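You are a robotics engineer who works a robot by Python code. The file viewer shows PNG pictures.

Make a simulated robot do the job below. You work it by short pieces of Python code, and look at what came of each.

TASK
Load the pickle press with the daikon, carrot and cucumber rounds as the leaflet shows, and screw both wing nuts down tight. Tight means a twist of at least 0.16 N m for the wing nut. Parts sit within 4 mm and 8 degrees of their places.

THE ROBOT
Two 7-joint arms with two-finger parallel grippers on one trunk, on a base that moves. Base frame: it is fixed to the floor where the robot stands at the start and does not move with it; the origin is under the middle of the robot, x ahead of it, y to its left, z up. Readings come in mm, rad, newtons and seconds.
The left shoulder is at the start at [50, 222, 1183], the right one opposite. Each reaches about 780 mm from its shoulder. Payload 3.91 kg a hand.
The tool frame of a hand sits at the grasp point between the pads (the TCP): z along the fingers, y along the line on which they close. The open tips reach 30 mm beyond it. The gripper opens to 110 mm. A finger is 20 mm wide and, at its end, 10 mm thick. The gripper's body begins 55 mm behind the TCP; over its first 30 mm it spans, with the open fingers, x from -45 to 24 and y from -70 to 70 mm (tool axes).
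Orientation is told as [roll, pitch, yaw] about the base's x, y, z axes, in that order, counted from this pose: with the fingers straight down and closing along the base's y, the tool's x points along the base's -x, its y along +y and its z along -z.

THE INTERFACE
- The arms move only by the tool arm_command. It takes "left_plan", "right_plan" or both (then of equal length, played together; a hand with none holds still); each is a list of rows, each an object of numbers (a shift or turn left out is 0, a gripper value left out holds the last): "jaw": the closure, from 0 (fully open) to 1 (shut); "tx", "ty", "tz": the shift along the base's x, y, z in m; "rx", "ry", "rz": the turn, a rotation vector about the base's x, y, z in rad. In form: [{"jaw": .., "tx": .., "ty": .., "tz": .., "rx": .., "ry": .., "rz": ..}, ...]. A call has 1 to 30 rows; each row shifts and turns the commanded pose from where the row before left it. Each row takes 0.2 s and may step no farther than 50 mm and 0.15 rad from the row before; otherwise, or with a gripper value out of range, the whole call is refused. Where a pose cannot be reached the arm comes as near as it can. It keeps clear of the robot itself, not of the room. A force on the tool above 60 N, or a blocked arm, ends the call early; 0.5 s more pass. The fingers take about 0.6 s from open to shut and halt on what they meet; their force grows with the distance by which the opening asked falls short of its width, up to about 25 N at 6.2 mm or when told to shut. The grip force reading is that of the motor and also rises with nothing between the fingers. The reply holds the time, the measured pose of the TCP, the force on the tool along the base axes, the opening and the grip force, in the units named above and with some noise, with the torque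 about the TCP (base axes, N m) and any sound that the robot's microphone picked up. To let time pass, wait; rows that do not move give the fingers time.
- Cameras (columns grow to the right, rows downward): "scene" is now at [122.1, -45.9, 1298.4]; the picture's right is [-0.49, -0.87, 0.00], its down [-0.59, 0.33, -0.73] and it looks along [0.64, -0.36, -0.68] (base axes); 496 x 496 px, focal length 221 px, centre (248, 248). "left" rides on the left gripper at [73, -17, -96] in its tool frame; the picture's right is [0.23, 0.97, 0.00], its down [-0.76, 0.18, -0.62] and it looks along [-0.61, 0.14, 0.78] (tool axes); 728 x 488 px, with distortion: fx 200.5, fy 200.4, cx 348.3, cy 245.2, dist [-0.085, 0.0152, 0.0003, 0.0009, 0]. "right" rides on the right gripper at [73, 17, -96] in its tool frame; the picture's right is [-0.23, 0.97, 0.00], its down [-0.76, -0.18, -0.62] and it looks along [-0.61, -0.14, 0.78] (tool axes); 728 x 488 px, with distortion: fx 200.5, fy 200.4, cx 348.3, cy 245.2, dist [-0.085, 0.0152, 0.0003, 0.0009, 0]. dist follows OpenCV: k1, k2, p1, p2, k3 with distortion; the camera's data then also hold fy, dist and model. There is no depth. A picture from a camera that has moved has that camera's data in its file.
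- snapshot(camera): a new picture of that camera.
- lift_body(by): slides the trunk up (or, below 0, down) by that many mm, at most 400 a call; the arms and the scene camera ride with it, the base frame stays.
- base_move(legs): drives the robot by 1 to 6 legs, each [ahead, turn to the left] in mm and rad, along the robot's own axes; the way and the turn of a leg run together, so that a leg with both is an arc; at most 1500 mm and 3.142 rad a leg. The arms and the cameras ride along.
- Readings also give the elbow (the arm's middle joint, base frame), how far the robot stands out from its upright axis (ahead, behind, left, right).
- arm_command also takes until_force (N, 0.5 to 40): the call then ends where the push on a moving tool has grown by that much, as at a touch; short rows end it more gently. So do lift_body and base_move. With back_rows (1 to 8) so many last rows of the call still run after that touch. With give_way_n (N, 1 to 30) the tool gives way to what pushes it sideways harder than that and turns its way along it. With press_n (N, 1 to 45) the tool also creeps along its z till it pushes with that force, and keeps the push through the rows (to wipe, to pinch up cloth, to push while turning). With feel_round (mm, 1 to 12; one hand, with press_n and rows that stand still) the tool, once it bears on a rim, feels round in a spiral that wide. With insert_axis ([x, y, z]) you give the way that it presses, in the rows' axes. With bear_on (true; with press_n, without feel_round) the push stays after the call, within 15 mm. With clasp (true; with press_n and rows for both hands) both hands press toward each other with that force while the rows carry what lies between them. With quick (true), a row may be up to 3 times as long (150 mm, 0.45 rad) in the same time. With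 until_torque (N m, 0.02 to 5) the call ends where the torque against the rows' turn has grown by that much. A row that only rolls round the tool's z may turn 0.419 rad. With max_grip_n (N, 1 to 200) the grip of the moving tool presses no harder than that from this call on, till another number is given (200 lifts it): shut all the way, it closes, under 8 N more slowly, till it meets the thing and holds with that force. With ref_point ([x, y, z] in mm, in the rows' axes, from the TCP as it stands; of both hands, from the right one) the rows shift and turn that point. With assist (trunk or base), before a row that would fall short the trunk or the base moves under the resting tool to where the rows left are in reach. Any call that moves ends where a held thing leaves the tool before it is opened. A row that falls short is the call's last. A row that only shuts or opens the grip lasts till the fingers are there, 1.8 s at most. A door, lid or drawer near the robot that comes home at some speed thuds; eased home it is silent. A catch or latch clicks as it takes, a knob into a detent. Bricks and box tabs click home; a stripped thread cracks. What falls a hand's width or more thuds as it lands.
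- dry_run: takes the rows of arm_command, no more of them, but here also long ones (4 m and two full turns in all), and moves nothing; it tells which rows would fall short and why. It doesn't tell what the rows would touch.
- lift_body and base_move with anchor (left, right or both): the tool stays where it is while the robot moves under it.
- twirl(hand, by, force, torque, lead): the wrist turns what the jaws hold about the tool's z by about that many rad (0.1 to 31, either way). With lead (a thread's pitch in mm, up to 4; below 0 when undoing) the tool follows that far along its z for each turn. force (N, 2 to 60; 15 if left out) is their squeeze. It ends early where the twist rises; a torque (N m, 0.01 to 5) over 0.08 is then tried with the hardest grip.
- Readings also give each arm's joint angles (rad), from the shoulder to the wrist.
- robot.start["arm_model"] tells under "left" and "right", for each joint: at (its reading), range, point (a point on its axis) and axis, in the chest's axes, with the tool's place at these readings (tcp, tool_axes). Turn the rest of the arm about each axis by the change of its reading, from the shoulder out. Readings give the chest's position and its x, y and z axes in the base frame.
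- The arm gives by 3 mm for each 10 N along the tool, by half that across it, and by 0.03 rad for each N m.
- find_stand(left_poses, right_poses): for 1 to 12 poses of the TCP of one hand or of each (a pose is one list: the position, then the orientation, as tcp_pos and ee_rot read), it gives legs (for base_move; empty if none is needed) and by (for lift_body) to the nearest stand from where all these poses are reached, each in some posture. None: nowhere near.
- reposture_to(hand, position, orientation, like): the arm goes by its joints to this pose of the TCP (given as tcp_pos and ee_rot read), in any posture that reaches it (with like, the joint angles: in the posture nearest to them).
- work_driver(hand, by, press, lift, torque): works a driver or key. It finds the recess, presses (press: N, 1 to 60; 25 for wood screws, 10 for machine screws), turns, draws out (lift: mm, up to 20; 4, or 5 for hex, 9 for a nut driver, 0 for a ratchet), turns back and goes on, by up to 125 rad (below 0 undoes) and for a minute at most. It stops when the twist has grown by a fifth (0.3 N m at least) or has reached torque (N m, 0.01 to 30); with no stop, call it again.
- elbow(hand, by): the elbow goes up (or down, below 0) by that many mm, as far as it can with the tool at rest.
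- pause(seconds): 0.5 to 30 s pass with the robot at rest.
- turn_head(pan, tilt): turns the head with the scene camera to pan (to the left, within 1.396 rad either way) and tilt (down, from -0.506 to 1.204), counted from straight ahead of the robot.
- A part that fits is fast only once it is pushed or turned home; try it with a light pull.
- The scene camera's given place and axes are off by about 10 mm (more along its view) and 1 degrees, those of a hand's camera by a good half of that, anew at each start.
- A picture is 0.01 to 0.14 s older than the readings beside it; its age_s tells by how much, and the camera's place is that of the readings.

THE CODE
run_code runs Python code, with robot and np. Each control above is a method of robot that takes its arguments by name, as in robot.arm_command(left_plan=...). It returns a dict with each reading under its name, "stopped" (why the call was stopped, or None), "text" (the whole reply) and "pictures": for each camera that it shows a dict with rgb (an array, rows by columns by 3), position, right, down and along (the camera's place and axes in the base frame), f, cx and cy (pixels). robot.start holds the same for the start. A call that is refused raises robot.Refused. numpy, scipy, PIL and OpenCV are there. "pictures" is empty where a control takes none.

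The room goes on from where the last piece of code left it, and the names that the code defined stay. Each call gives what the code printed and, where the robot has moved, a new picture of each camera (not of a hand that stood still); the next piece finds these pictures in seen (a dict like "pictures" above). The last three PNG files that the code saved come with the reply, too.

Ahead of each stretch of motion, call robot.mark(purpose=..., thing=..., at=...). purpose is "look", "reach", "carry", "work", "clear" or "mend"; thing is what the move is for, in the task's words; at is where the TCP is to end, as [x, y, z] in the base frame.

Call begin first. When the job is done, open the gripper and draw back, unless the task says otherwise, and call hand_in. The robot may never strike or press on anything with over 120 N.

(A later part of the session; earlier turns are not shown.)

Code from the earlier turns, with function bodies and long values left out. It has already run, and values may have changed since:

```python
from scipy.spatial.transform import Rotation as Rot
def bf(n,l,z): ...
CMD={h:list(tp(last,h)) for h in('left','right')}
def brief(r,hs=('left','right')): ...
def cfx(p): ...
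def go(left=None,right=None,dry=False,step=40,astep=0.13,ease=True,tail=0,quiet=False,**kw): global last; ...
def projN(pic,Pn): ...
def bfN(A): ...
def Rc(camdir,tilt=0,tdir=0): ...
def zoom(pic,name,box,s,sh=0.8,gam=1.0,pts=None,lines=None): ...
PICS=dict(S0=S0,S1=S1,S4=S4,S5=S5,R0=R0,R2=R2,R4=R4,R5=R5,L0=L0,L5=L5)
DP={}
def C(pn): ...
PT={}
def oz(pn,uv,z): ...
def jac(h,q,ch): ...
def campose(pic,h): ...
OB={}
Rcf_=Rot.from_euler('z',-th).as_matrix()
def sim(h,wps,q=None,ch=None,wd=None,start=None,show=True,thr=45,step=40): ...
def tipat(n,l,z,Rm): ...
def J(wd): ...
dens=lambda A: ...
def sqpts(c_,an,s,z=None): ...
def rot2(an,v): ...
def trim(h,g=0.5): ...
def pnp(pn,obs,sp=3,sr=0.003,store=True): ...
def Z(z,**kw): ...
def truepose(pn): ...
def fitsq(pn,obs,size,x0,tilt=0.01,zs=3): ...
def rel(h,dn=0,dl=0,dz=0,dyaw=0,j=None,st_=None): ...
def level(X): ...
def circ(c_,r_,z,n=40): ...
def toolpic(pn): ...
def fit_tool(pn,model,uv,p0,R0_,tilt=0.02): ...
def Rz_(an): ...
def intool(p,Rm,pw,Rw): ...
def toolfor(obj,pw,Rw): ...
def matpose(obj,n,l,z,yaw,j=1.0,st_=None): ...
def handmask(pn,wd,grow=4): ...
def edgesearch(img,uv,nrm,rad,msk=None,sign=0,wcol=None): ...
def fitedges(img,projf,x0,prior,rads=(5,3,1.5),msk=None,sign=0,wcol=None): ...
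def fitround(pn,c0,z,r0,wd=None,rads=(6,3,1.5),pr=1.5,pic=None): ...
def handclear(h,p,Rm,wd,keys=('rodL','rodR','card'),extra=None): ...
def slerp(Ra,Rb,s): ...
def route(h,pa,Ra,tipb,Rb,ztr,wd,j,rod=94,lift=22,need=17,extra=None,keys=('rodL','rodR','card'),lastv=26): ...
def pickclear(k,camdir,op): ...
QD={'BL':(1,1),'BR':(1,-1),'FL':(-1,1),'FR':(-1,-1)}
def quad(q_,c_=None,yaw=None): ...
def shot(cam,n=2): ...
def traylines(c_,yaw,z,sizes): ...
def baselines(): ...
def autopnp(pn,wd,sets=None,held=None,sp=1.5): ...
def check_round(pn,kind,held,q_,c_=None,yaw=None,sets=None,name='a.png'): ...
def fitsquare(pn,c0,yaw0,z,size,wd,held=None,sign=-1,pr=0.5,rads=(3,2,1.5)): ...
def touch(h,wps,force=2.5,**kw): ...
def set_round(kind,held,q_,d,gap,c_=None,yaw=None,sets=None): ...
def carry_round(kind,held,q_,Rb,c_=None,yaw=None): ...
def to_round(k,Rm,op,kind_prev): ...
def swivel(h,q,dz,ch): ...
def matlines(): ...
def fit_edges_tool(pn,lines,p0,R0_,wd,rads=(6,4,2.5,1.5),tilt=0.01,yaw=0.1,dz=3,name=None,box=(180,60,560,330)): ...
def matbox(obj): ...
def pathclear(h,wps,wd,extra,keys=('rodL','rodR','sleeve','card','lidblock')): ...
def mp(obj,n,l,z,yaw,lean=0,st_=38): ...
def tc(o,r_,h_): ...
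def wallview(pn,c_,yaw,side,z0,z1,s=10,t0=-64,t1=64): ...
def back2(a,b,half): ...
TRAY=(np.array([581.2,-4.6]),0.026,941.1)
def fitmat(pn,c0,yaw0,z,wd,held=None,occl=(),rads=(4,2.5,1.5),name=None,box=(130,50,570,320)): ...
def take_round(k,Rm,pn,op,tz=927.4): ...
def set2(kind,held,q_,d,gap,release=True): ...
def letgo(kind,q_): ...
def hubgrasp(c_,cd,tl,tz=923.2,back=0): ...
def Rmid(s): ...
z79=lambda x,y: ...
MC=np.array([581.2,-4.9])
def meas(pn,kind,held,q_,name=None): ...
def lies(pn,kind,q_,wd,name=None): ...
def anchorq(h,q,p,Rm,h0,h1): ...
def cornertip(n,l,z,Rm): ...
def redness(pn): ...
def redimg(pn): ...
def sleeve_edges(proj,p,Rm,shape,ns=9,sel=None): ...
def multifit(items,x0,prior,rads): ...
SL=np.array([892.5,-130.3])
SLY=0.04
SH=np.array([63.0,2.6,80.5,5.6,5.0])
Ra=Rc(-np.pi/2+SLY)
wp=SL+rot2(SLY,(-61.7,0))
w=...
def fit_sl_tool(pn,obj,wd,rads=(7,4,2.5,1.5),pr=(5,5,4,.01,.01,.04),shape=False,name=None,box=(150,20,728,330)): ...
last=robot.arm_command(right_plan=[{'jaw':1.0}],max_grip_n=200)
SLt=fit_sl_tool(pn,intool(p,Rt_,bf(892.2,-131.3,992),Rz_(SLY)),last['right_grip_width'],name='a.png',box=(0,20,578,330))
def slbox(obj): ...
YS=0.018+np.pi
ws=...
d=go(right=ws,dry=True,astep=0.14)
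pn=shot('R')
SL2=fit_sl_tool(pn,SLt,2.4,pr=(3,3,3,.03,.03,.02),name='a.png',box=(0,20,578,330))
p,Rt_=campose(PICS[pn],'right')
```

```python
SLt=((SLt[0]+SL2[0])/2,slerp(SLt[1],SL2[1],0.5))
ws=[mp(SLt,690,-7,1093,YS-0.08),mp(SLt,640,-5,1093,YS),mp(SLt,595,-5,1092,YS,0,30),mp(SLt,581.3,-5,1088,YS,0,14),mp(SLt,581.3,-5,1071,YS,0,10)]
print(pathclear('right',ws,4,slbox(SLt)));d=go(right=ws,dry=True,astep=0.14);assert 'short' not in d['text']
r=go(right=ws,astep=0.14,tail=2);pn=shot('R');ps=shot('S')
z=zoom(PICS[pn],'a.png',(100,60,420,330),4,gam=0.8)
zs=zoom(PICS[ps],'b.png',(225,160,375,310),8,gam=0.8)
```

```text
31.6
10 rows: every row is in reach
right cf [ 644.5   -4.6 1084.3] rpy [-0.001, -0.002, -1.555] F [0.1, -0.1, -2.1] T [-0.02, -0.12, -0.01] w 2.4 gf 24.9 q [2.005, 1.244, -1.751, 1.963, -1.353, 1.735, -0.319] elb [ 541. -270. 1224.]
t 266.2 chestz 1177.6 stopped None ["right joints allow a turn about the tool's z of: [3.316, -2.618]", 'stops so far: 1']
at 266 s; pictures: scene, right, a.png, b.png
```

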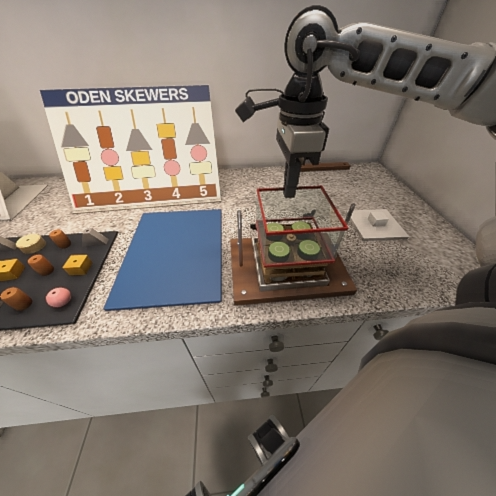

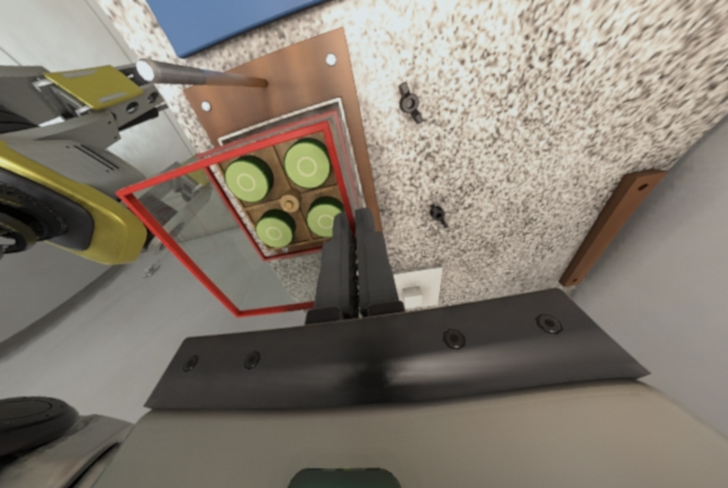

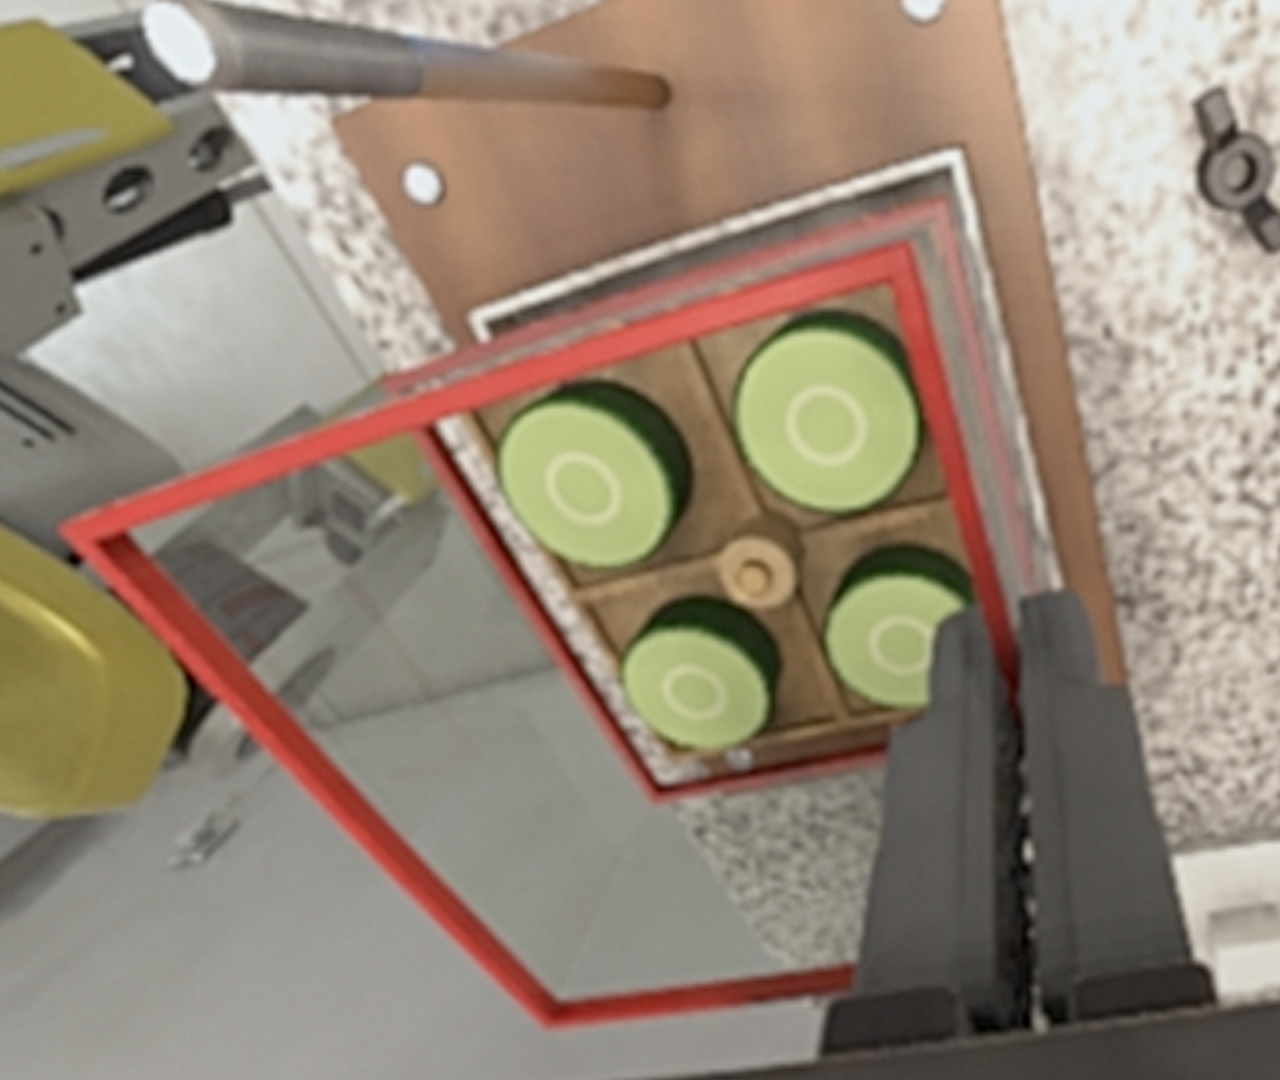

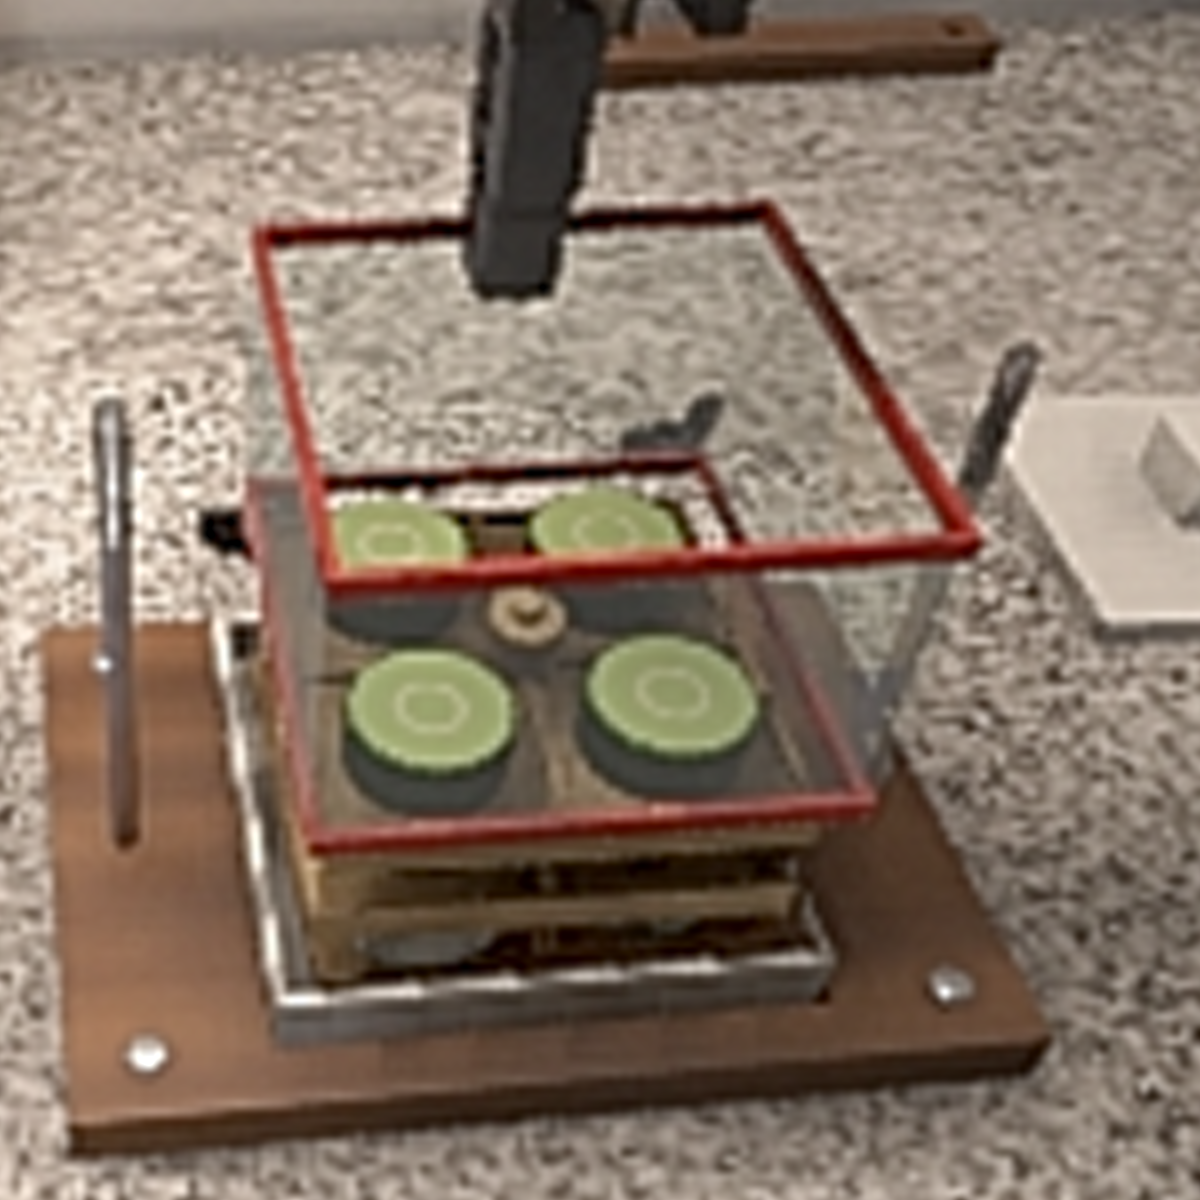

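```python
PT['TFL']=np.r_[TRAY[0]+rot2(TRAY[1],(-67.8,67.8)),941.1];PT['TBL']=np.r_[TRAY[0]+rot2(TRAY[1],(67.8,67.8)),941.1]
pnp(pn,Z(z,sFL=(423,184),sBL=(923,0),bFL=(331,122),sFR=(740,757),rodL1=(181,42)),store=False)
print('tray',oz(pn,z(468,317),941.1),oz(pn,z(962,148),941.1),PT['TFL'],PT['TBL'])
SL2=fit_sl_tool(pn,SLt,2.4,pr=(1,1,1,.01,.01,.01),rads=(3,2,1.5))
p,Rt_=truepose(pn)
for o in(SLt,SL2): print('top',cfx(p+Rt_@o[0]),'bottom',cfx(p+Rt_@(o[0]+o[1]@[0,0,-80.5])),(Rot.from_matrix(Rcf_@Rt_@o[1]@Rot.from_euler('z',np.pi).as_matrix()).as_euler('xyz')*1000).round(0))
rings=dict(FL=(583,488),BL=(826,426),FR=(693,691),BR=(902,645))
for zt in(996,998): print(zt,{k:(oz(pn,z(*u),zt)[:2]-quad(k,MC,0.017)).round(1) for k,u in rings.items()},'hub',oz(pn,z(758,573),zt))
xm,_=fitmat(pn,MC,0.017,983,2.4,None,[(quad(k,MC,.017),20,979,998) for k in QD],name='a.png',box=(180,90,380,280))
```

```text
R124 dp [ 0.68 -0.69 -0.53] [ 0.42  0.18 -0.  ] res {'sFL': 0.1, 'sBL': 0.7, 'bFL': 0.2, 'sFR': 0.6, 'rodL1': 0.2}
tray [510.6  60.7 941.1] [647.1  64.9 941.1] [511.66  61.41 941.1 ] [647.21  64.94 941.1 ]
sleeve fit d [ 0.1  -0.06 -0.2 ] [-0.14  0.11  0.  ] [] 78 / 109
top [ 582.04   -6.35 1071.07] bottom [581.93  -5.92 990.57] [ 5.  1. 18.]
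top [ 581.94   -6.3  1070.87] bottom [581.97  -5.67 990.37] [ 8. -1. 18.]
996 {'FL': array([-1.2,  0.2]), 'BL': array([ 0.2, -0.9]), 'FR': array([-1.6, -0.1]), 'BR': array([-0.3,  0.2])} hub [582.   -5.9 996. ]
998 {'FL': array([-0. ,  0.7]), 'BL': array([ 0.8, -0.4]), 'FR': array([-0.4,  1. ]), 'BR': array([0.2, 1.3])} hub [582.9  -5.  998. ]
mat fit [581.4  -3.8] 0.039 dz 1.8 57 / 200
at 266 s; pictures: a.png
```

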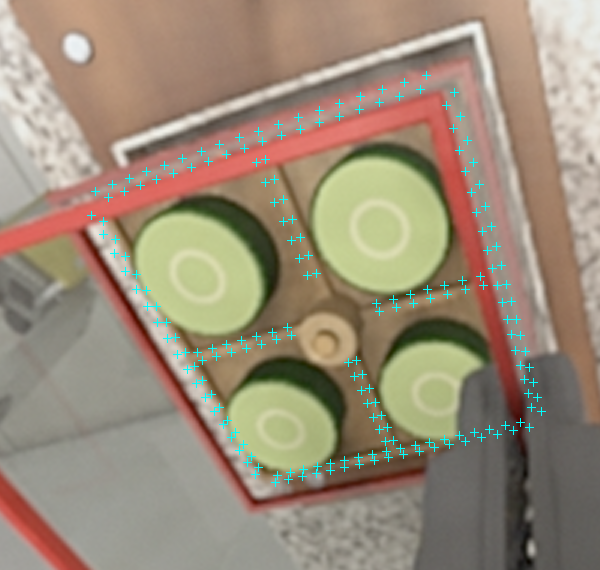

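```python
def about(h,pt,dn,dl,dz,rv=(0,0,0),j=None,st=40):
    p0,R0_=CMD[h];c_=p0+R0_@pt;Q=Rot.from_rotvec(bf(*rv)).as_matrix();return (c_+bf(dn,dl,dz)+Q@(p0-c_),Q@R0_,j,st)
bot=SLt[0]+SLt[1]@[0,0,-80.5];z0=CMD['right'][0][2]
w=[about('right',bot,-0.6,0.5,-4,(-.005,0,-.004),None,4),about('right',bot,-0.6,0.5,-38,(-.005,0,-.004),None,5),about('right',bot,-1.0,0.9,-46,(-.005,0,.012),None,4),about('right',bot,-1.0,0.9,-69,(-.005,0,.012),None,5)]
r=touch('right',w,2.5);print('sank',z0-CMD['right'][0][2],r['stopped']);brief(r,['right'])
pn=shot('R');ps=shot('S')
z=zoom(PICS[pn],'a.png',(60,0,420,330),3.4,gam=0.8)
zs=zoom(PICS[ps],'b.png',(225,160,375,310),8,gam=0.8)
```

```text
sank 62.02842327443068 stopped in row 15 (right hand): the force on the tool changed by as much as was asked; the commanded pose now lies on the row's line, as far along as the tool got
right cf [ 642.9   -2.7 1021.5] rpy [-0.005, -0.005, -1.542] F [-0.6, 0.3, -1.2] T [0.01, -0.07, 0.02] w 2.4 gf 25.5 q [1.874, 1.265, -1.82, 2.011, -1.47, 1.578, -0.325] elb [ 543. -270. 1212.]
t 269.8 chestz 1182.7 stopped stopped in row 15 (right hand): the force on the tool changed by as much as was asked; the commanded pose now lies on the row's line, as far along as the tool got ["right joints allow a turn about the tool's z of: [3.316, -2.618]", 'stops so far: 1', "stopped in row 15 (right hand): the force on the tool changed by as much as was asked; the commanded pose now lies on the row's line, as far along as the tool got"]
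at 270 s; pictures: scene, right, a.png, b.png
```

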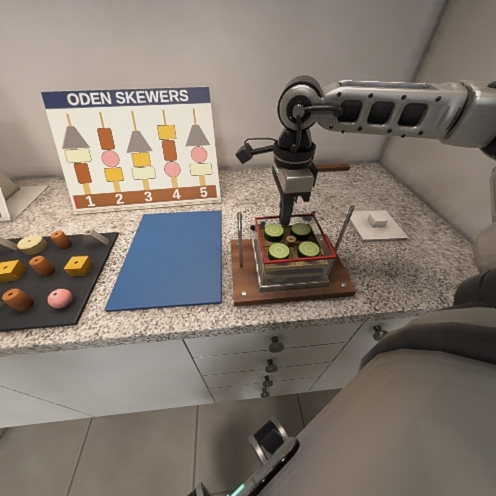

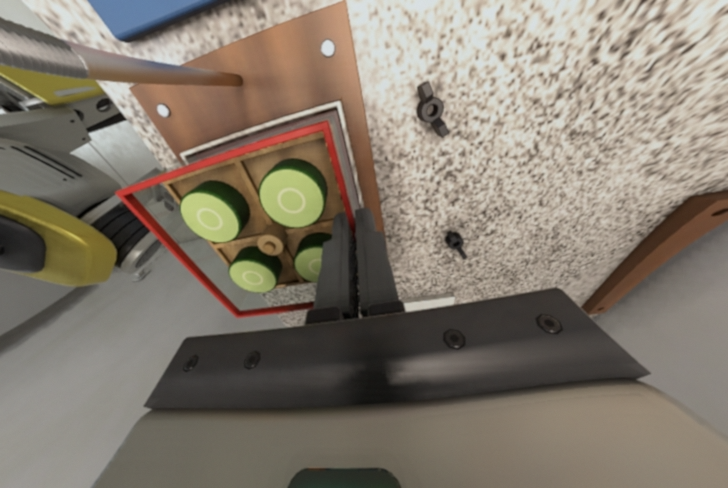

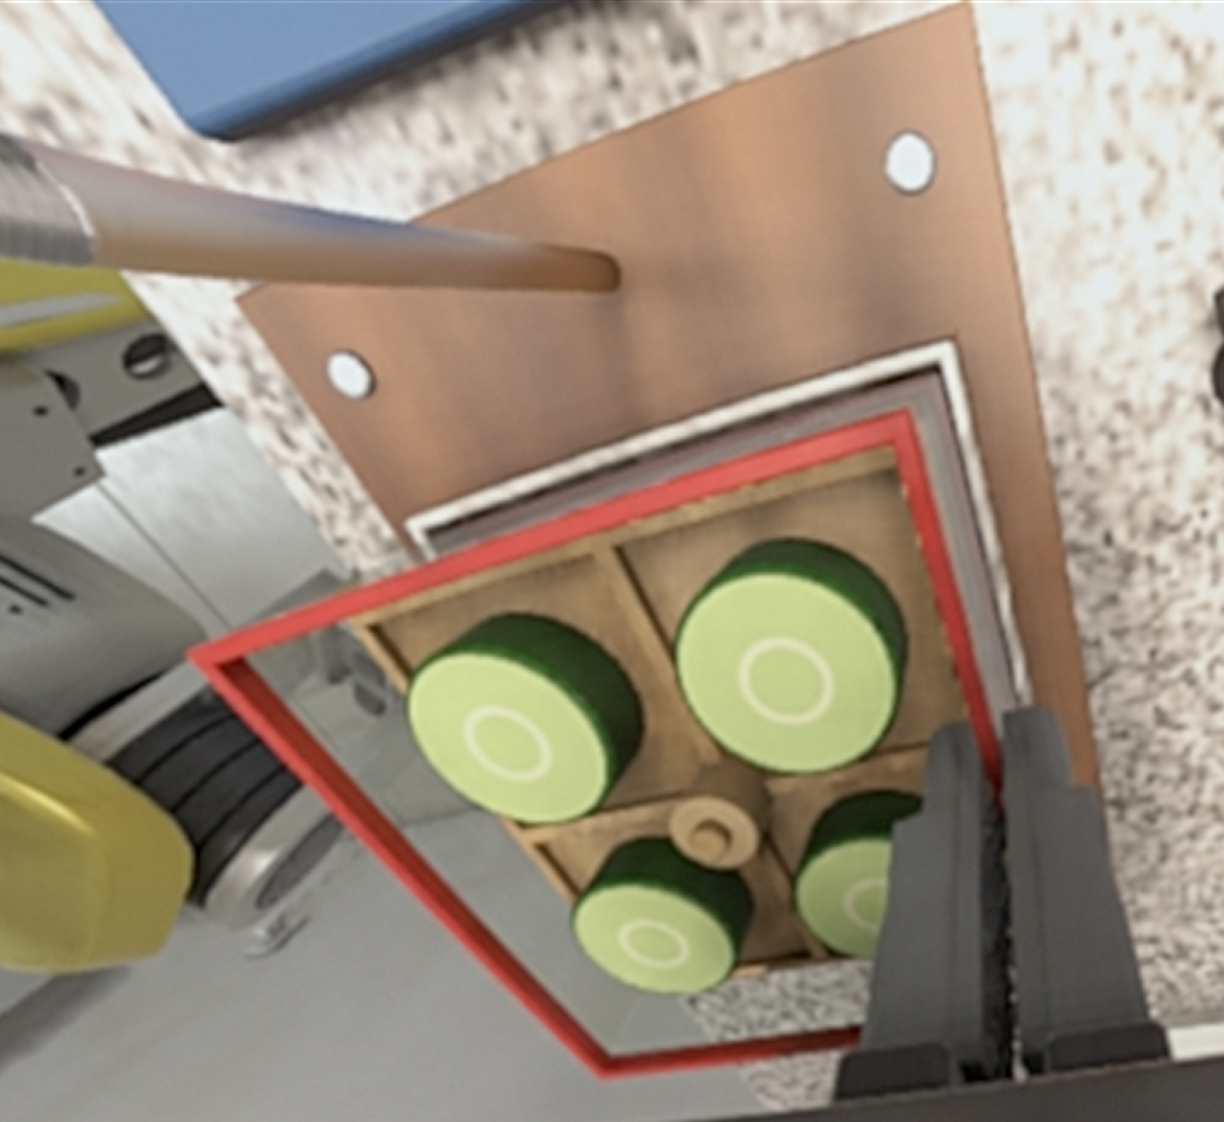

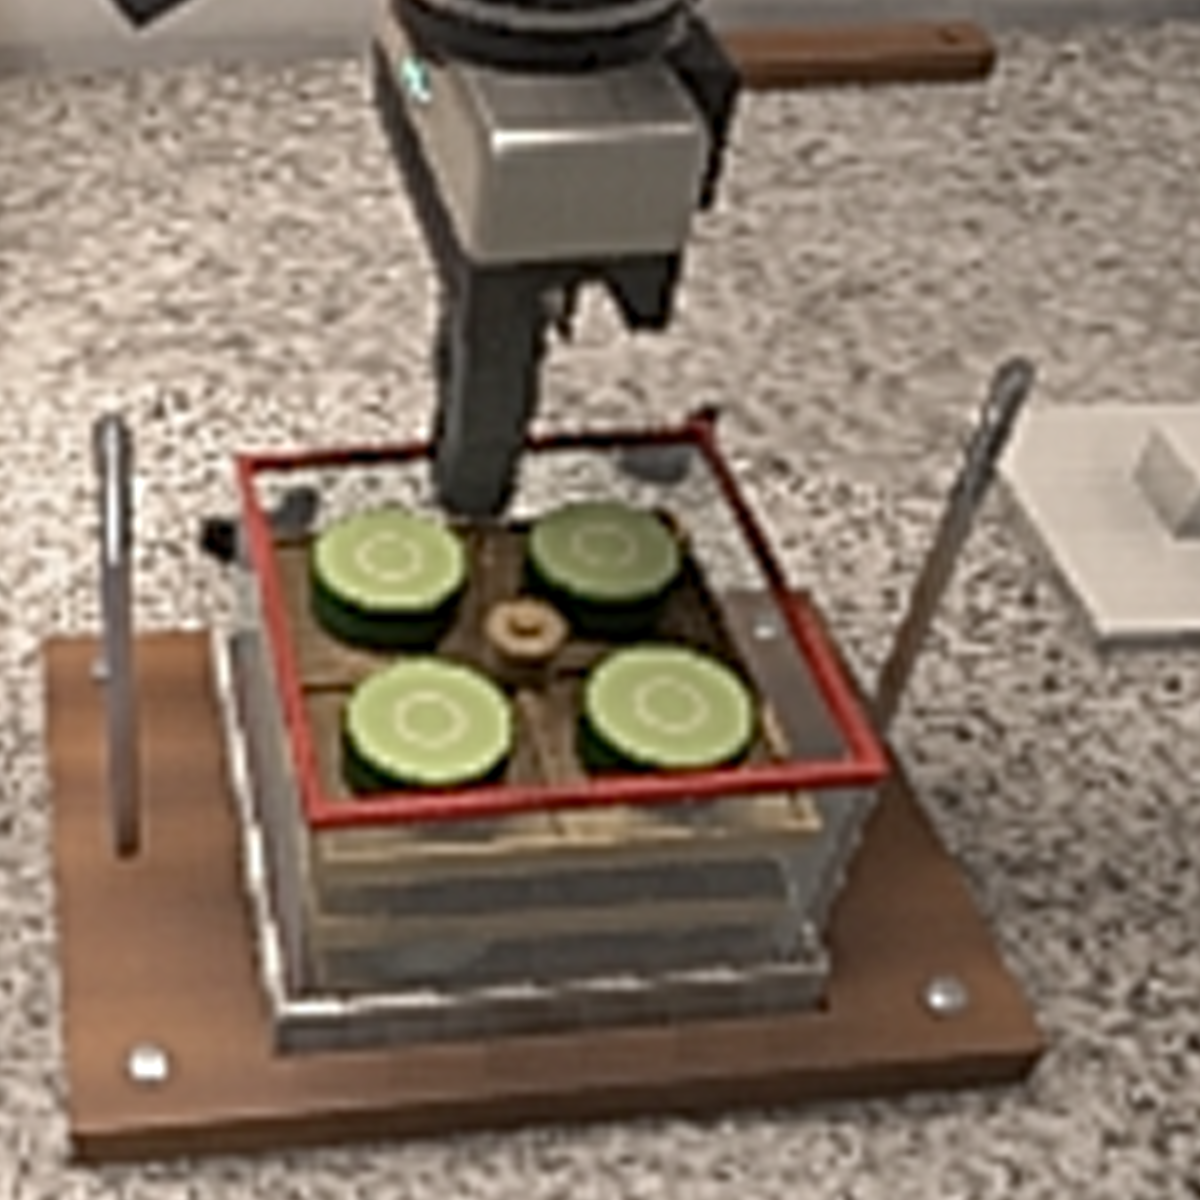

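```python
r=go(right=[rel('right',0,0,-1.5,0,None,1.5)],ease=False,tail=3);print(r['right_mean force'])
pn=shot('R');z=zoom(PICS[pn],'a.png',(60,0,420,330),3.4,gam=0.8)
pnp(pn,Z(z,sFL=(351,374),sBL=(910,161),bFL=(235,295),bBL=(970,0)),store=False)
SL2=fit_sl_tool(pn,SLt,2.4,pr=(1,1,1,.01,.01,.01),rads=(3,2,1.5));p,Rt_=truepose(pn)
for o in(SLt,SL2): print('top',cfx(p+Rt_@o[0]),'bottom',cfx(p+Rt_@(o[0]+o[1]@[0,0,-80.5])),(Rot.from_matrix(Rcf_@Rt_@o[1]@Rot.from_euler('z',np.pi).as_matrix()).as_euler('xyz')*1000).round(0))
```

```text
right cf [ 642.9   -2.7 1021.4] rpy [-0.005, -0.003, -1.542] F [-0.6, 0.1, -0.6] T [0.02, -0.08, -0.01] w 2.4 gf 24.9 q [1.874, 1.267, -1.819, 2.011, -1.47, 1.576, -0.326] elb [ 543. -270. 1212.]
t 270.6 chestz 1182.8 stopped None ["right joints allow a turn about the tool's z of: [3.316, -2.618]", 'stops so far: 1']
[-0.05, -0.31, -0.39]
R128 dp [-0.05 -1.44  0.9 ] [-0.03 -0.    0.01] res {'sFL': 0.6, 'sBL': 0.1, 'bFL': 0.5, 'bBL': 0.2}
sleeve fit d [ 0.17 -0.03 -0.26] [ 0.23  0.11 -0.  ] [] 47 / 58
top [ 581.2    -5.25 1009.66] bottom [581.01  -5.46 929.16] [-2.  2. 32.]
top [ 581.03   -5.22 1009.4 ] bottom [581.    -5.74 928.91] [-6.  1. 32.]
at 271 s; pictures: scene, a.png
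```

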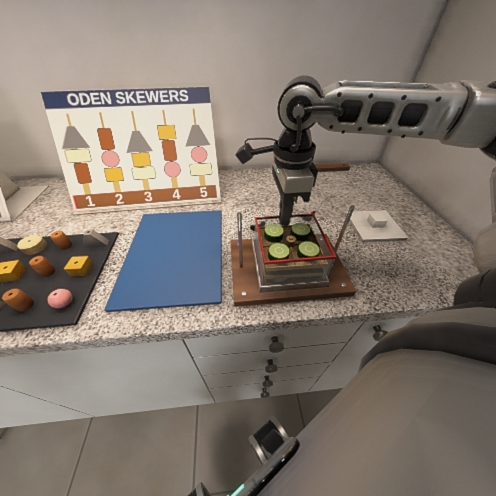

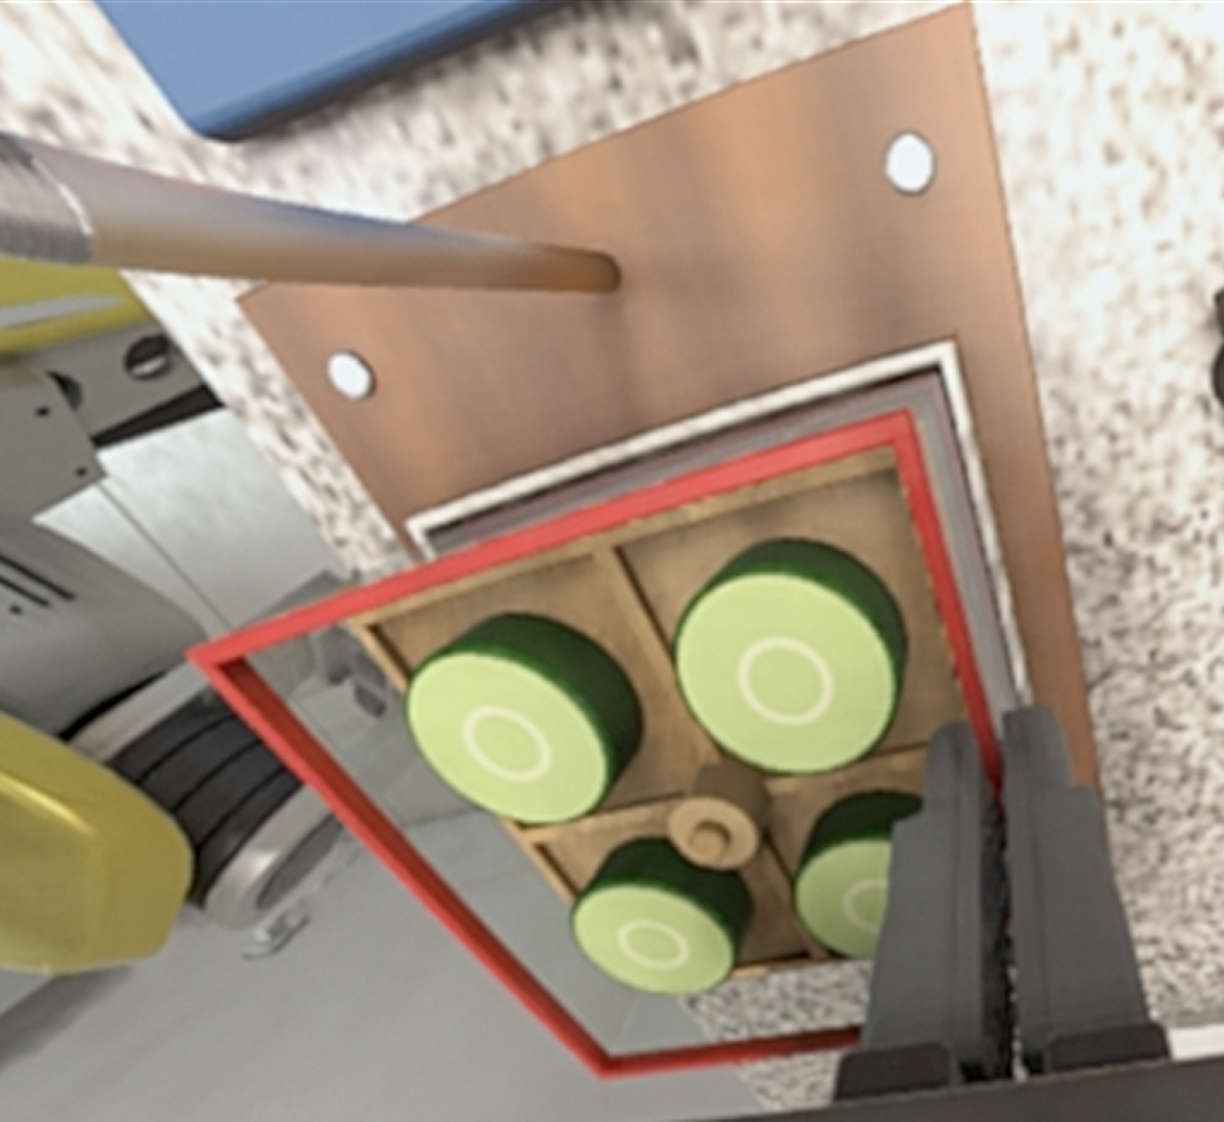

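```python
robot.mark(purpose='work',thing='clear frame',at=[float(v) for v in CMD['right'][0]-[0,0,2]])
r=go(right=[rel('right',0,0,-2.0,0,None,1.5)],ease=False,tail=3);print(r['right_mean force'])
pn=shot('R');z=zoom(PICS[pn],'a.png',(60,0,420,330),3.4,gam=0.8)
```

```text
right cf [ 642.7   -2.7 1021. ] rpy [-0.002, 0.001, -1.543] F [0.4, -2.7, 5.1] T [0.12, -0.09, 0.04] w 2.4 gf 25.1 q [1.873, 1.271, -1.819, 2.012, -1.471, 1.571, -0.325] elb [ 542. -272. 1211.]
t 271.7 chestz 1182.8 stopped None ["right joints allow a turn about the tool's z of: [3.316, -2.618]", 'stops so far: 1']
[0.1, -1.71, 4.46]
at 272 s; pictures: scene, a.png
```

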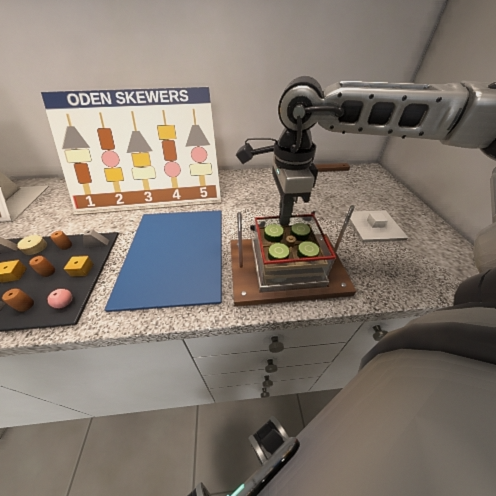

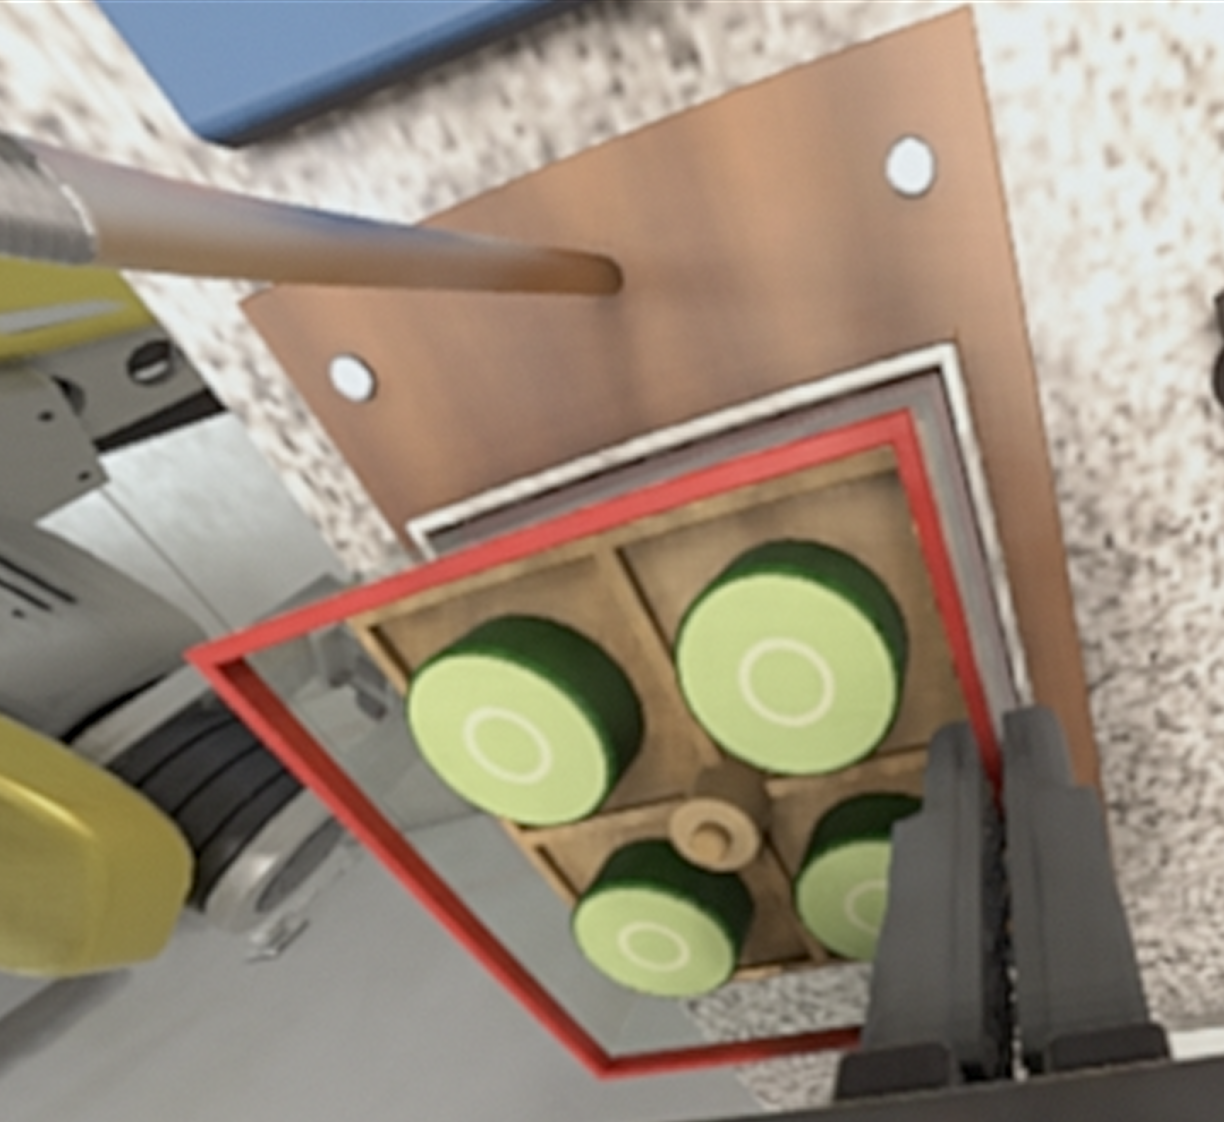

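```python
LID=np.array([705.5,-269.]);LY=-0.01;Rl_=Rc(np.pi/2+LY)
robot.mark(purpose='clear',thing='clear frame',at=(CMD['right'][0]+[0,0,30]).tolist())
go(right=[rel('right',0,0,2.2,0,None,3)],ease=False,quiet=True)
last=robot.arm_command(right_plan=[{'jaw':J(9)}]);pr4=shot('R')
R0_=CMD['right'][1];t0=cfx(CMD['right'][0]+30*R0_[:,2])
w=[(tipat(t0[0],t0[1],t0[2]+28,R0_),R0_,None,18),(tipat(668,-45,1030,R0_),R0_,J(25)),(tipat(695,-160,1012,Rl_),Rl_,J(50)),(tipat(704,-252,982,Rl_),Rl_,J(50)),(tipat(*LID,958,Rl_),Rl_,J(50),24)]
sim('right',w,thr=50,wd=9);d=go(right=w+[(tipat(*LID,925,Rl_),Rl_,J(50))],dry=True);assert 'short' not in d['text']
robot.mark(purpose='reach',thing='press plate',at=tipat(*LID,925,Rl_).tolist())
r=go(right=w);trim('right',0.3);pn=shot('R')
xl,n_=fitsquare(pn,LID,LY,918,116,50,pr=1.5,rads=(7,4,2,1.5));print(xl,n_)
z=zoom(PICS[pn],'a.png',(180,80,560,330),3.4,gam=1.0,lines=[projN(C(pn),bfN(dens(sqpts(np.r_[xl[:2],918],xl[2],xl[3])))),projN(C(pn),bfN(dens(sqpts(np.r_[xl[:2],943],xl[2],33))))])
```

```text
right 11 rows; q [ 1.78  1.76 -1.75  1.6  -1.61  1.6  -1.17] elb [ 431. -359. 1172.] maxerr 0.0 {'lidblock': (16, 'tip', 10)}
12 rows: every row is in reach
right cf [ 705.3 -270.8  991.9] rpy [-0.003, 0.001, -1.582] F [1.3, 0.1, 0.2] T [-0.01, 0.01, -0.01] w 50.3 gf 0.0 q [1.848, 1.758, -1.789, 1.592, -1.62, 1.628, -1.182] elb [ 432. -359. 1169.]
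t 275.4 chestz 1181.3 stopped None ["right joints allow a turn about the tool's z of: [4.189, -1.745]", 'stops so far: 1']
trim right [ 0.1 -2.5  3.9] [ 0.07  0.15 -0.  ]
[ 705.86 -272.24   -0.01  116.58] 52
at 275 s; pictures: scene, right, a.png
```

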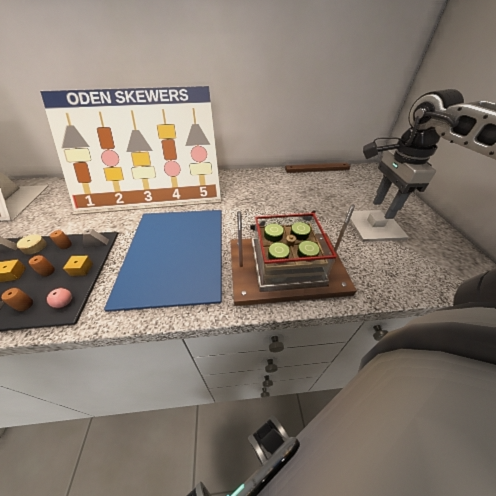

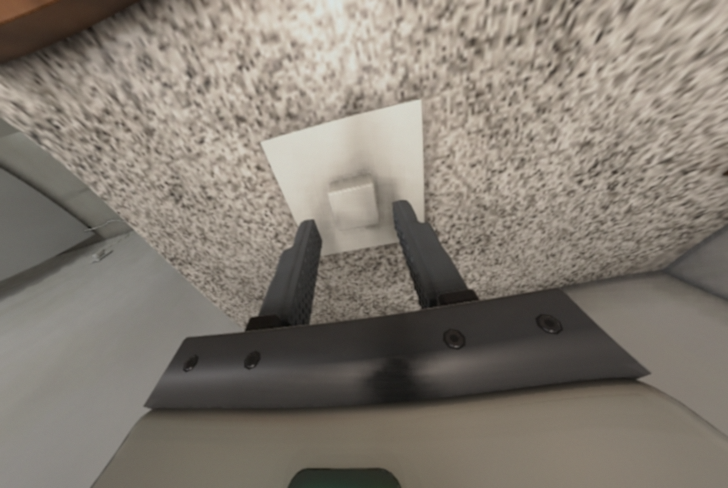

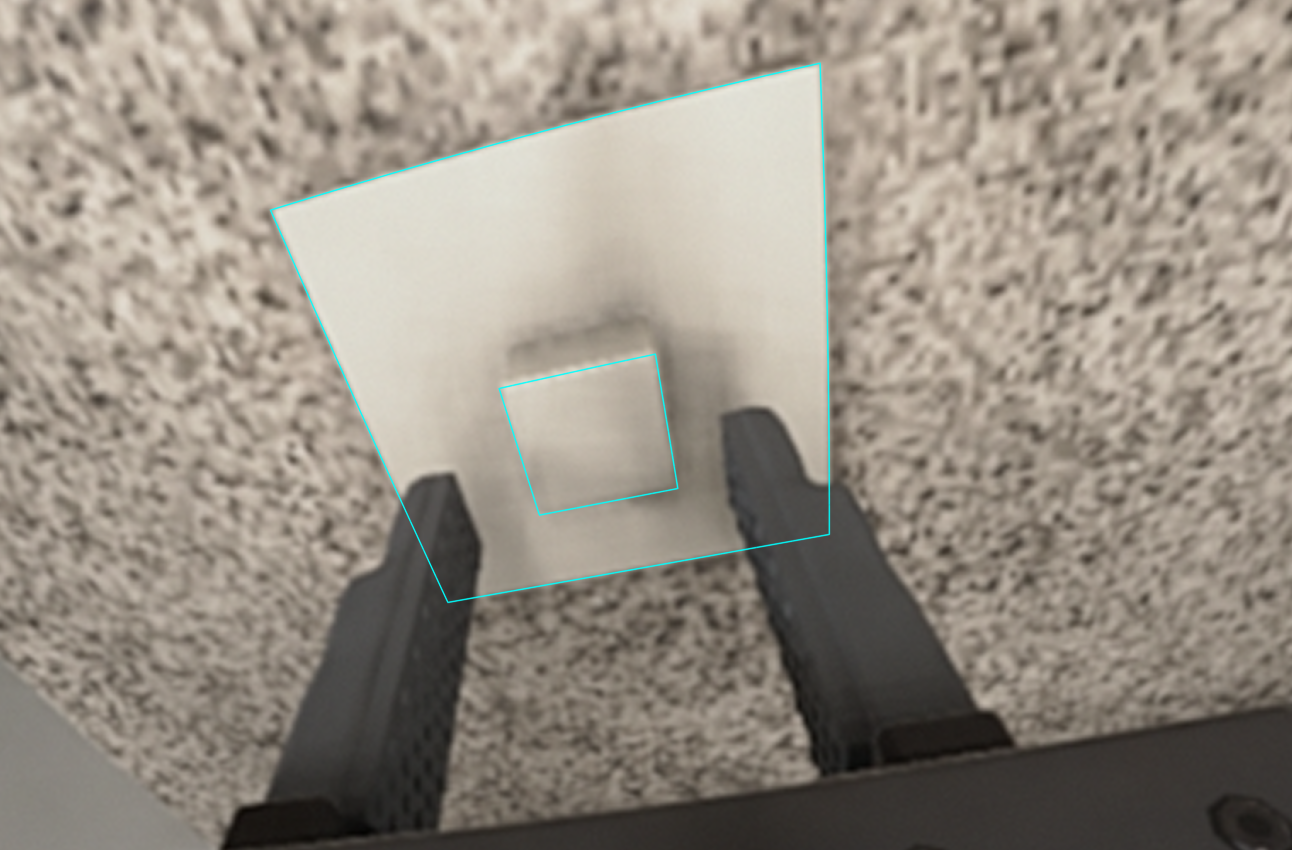

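```python
r=go(right=[(tipat(705.7,-270,926,Rl_),Rl_,J(46),14)],quiet=True)
last=robot.arm_command(right_plan=[{'jaw':1.0}]);brief(last,['right'])
pn=shot('R');p,Rt_=campose(PICS[pn],'right');wl_=last['right_grip_width']
LL=traylines(np.zeros(2),0,0,[(116.6,-1)])
LDt=fit_edges_tool(pn,LL,*intool(p,Rt_,bf(705.8,-271,918.5),Rz_(LY)),wl_,name='a.png',box=(180,60,560,330))
print(cfx(p+Rt_@LDt[0]),Rot.from_matrix(Rcf_@Rt_@LDt[1]).as_euler('xyz').round(3))
# sleeve after release
DP.pop(pr4,None);z4=zoom(PICS[pr4],'b.png',(60,0,420,330),3.4,gam=0.8)
```

```text
right cf [ 706.8 -270.4  956.4] rpy [-0.003, 0.001, -1.582] F [0.4, -0.8, -0.2] T [-0.01, -0.07, 0.01] w 33.4 gf 25.0 q [1.789, 1.754, -1.854, 1.581, -1.609, 1.506, -1.187] elb [ 431. -357. 1166.]
t 276.9 chestz 1181.3 stopped None ["right joints allow a turn about the tool's z of: [4.189, -1.745]", 'stops so far: 1']
edge fit d [-0.07  0.13  0.97] [-0.13 -0.03 -0.18] 53 / 72 in tool [ 1.1  -0.34 39.37]
[ 705.74 -270.87  919.47] [-0.   -0.   -0.01]
at 277 s; pictures: scene, right, a.png, b.png
```

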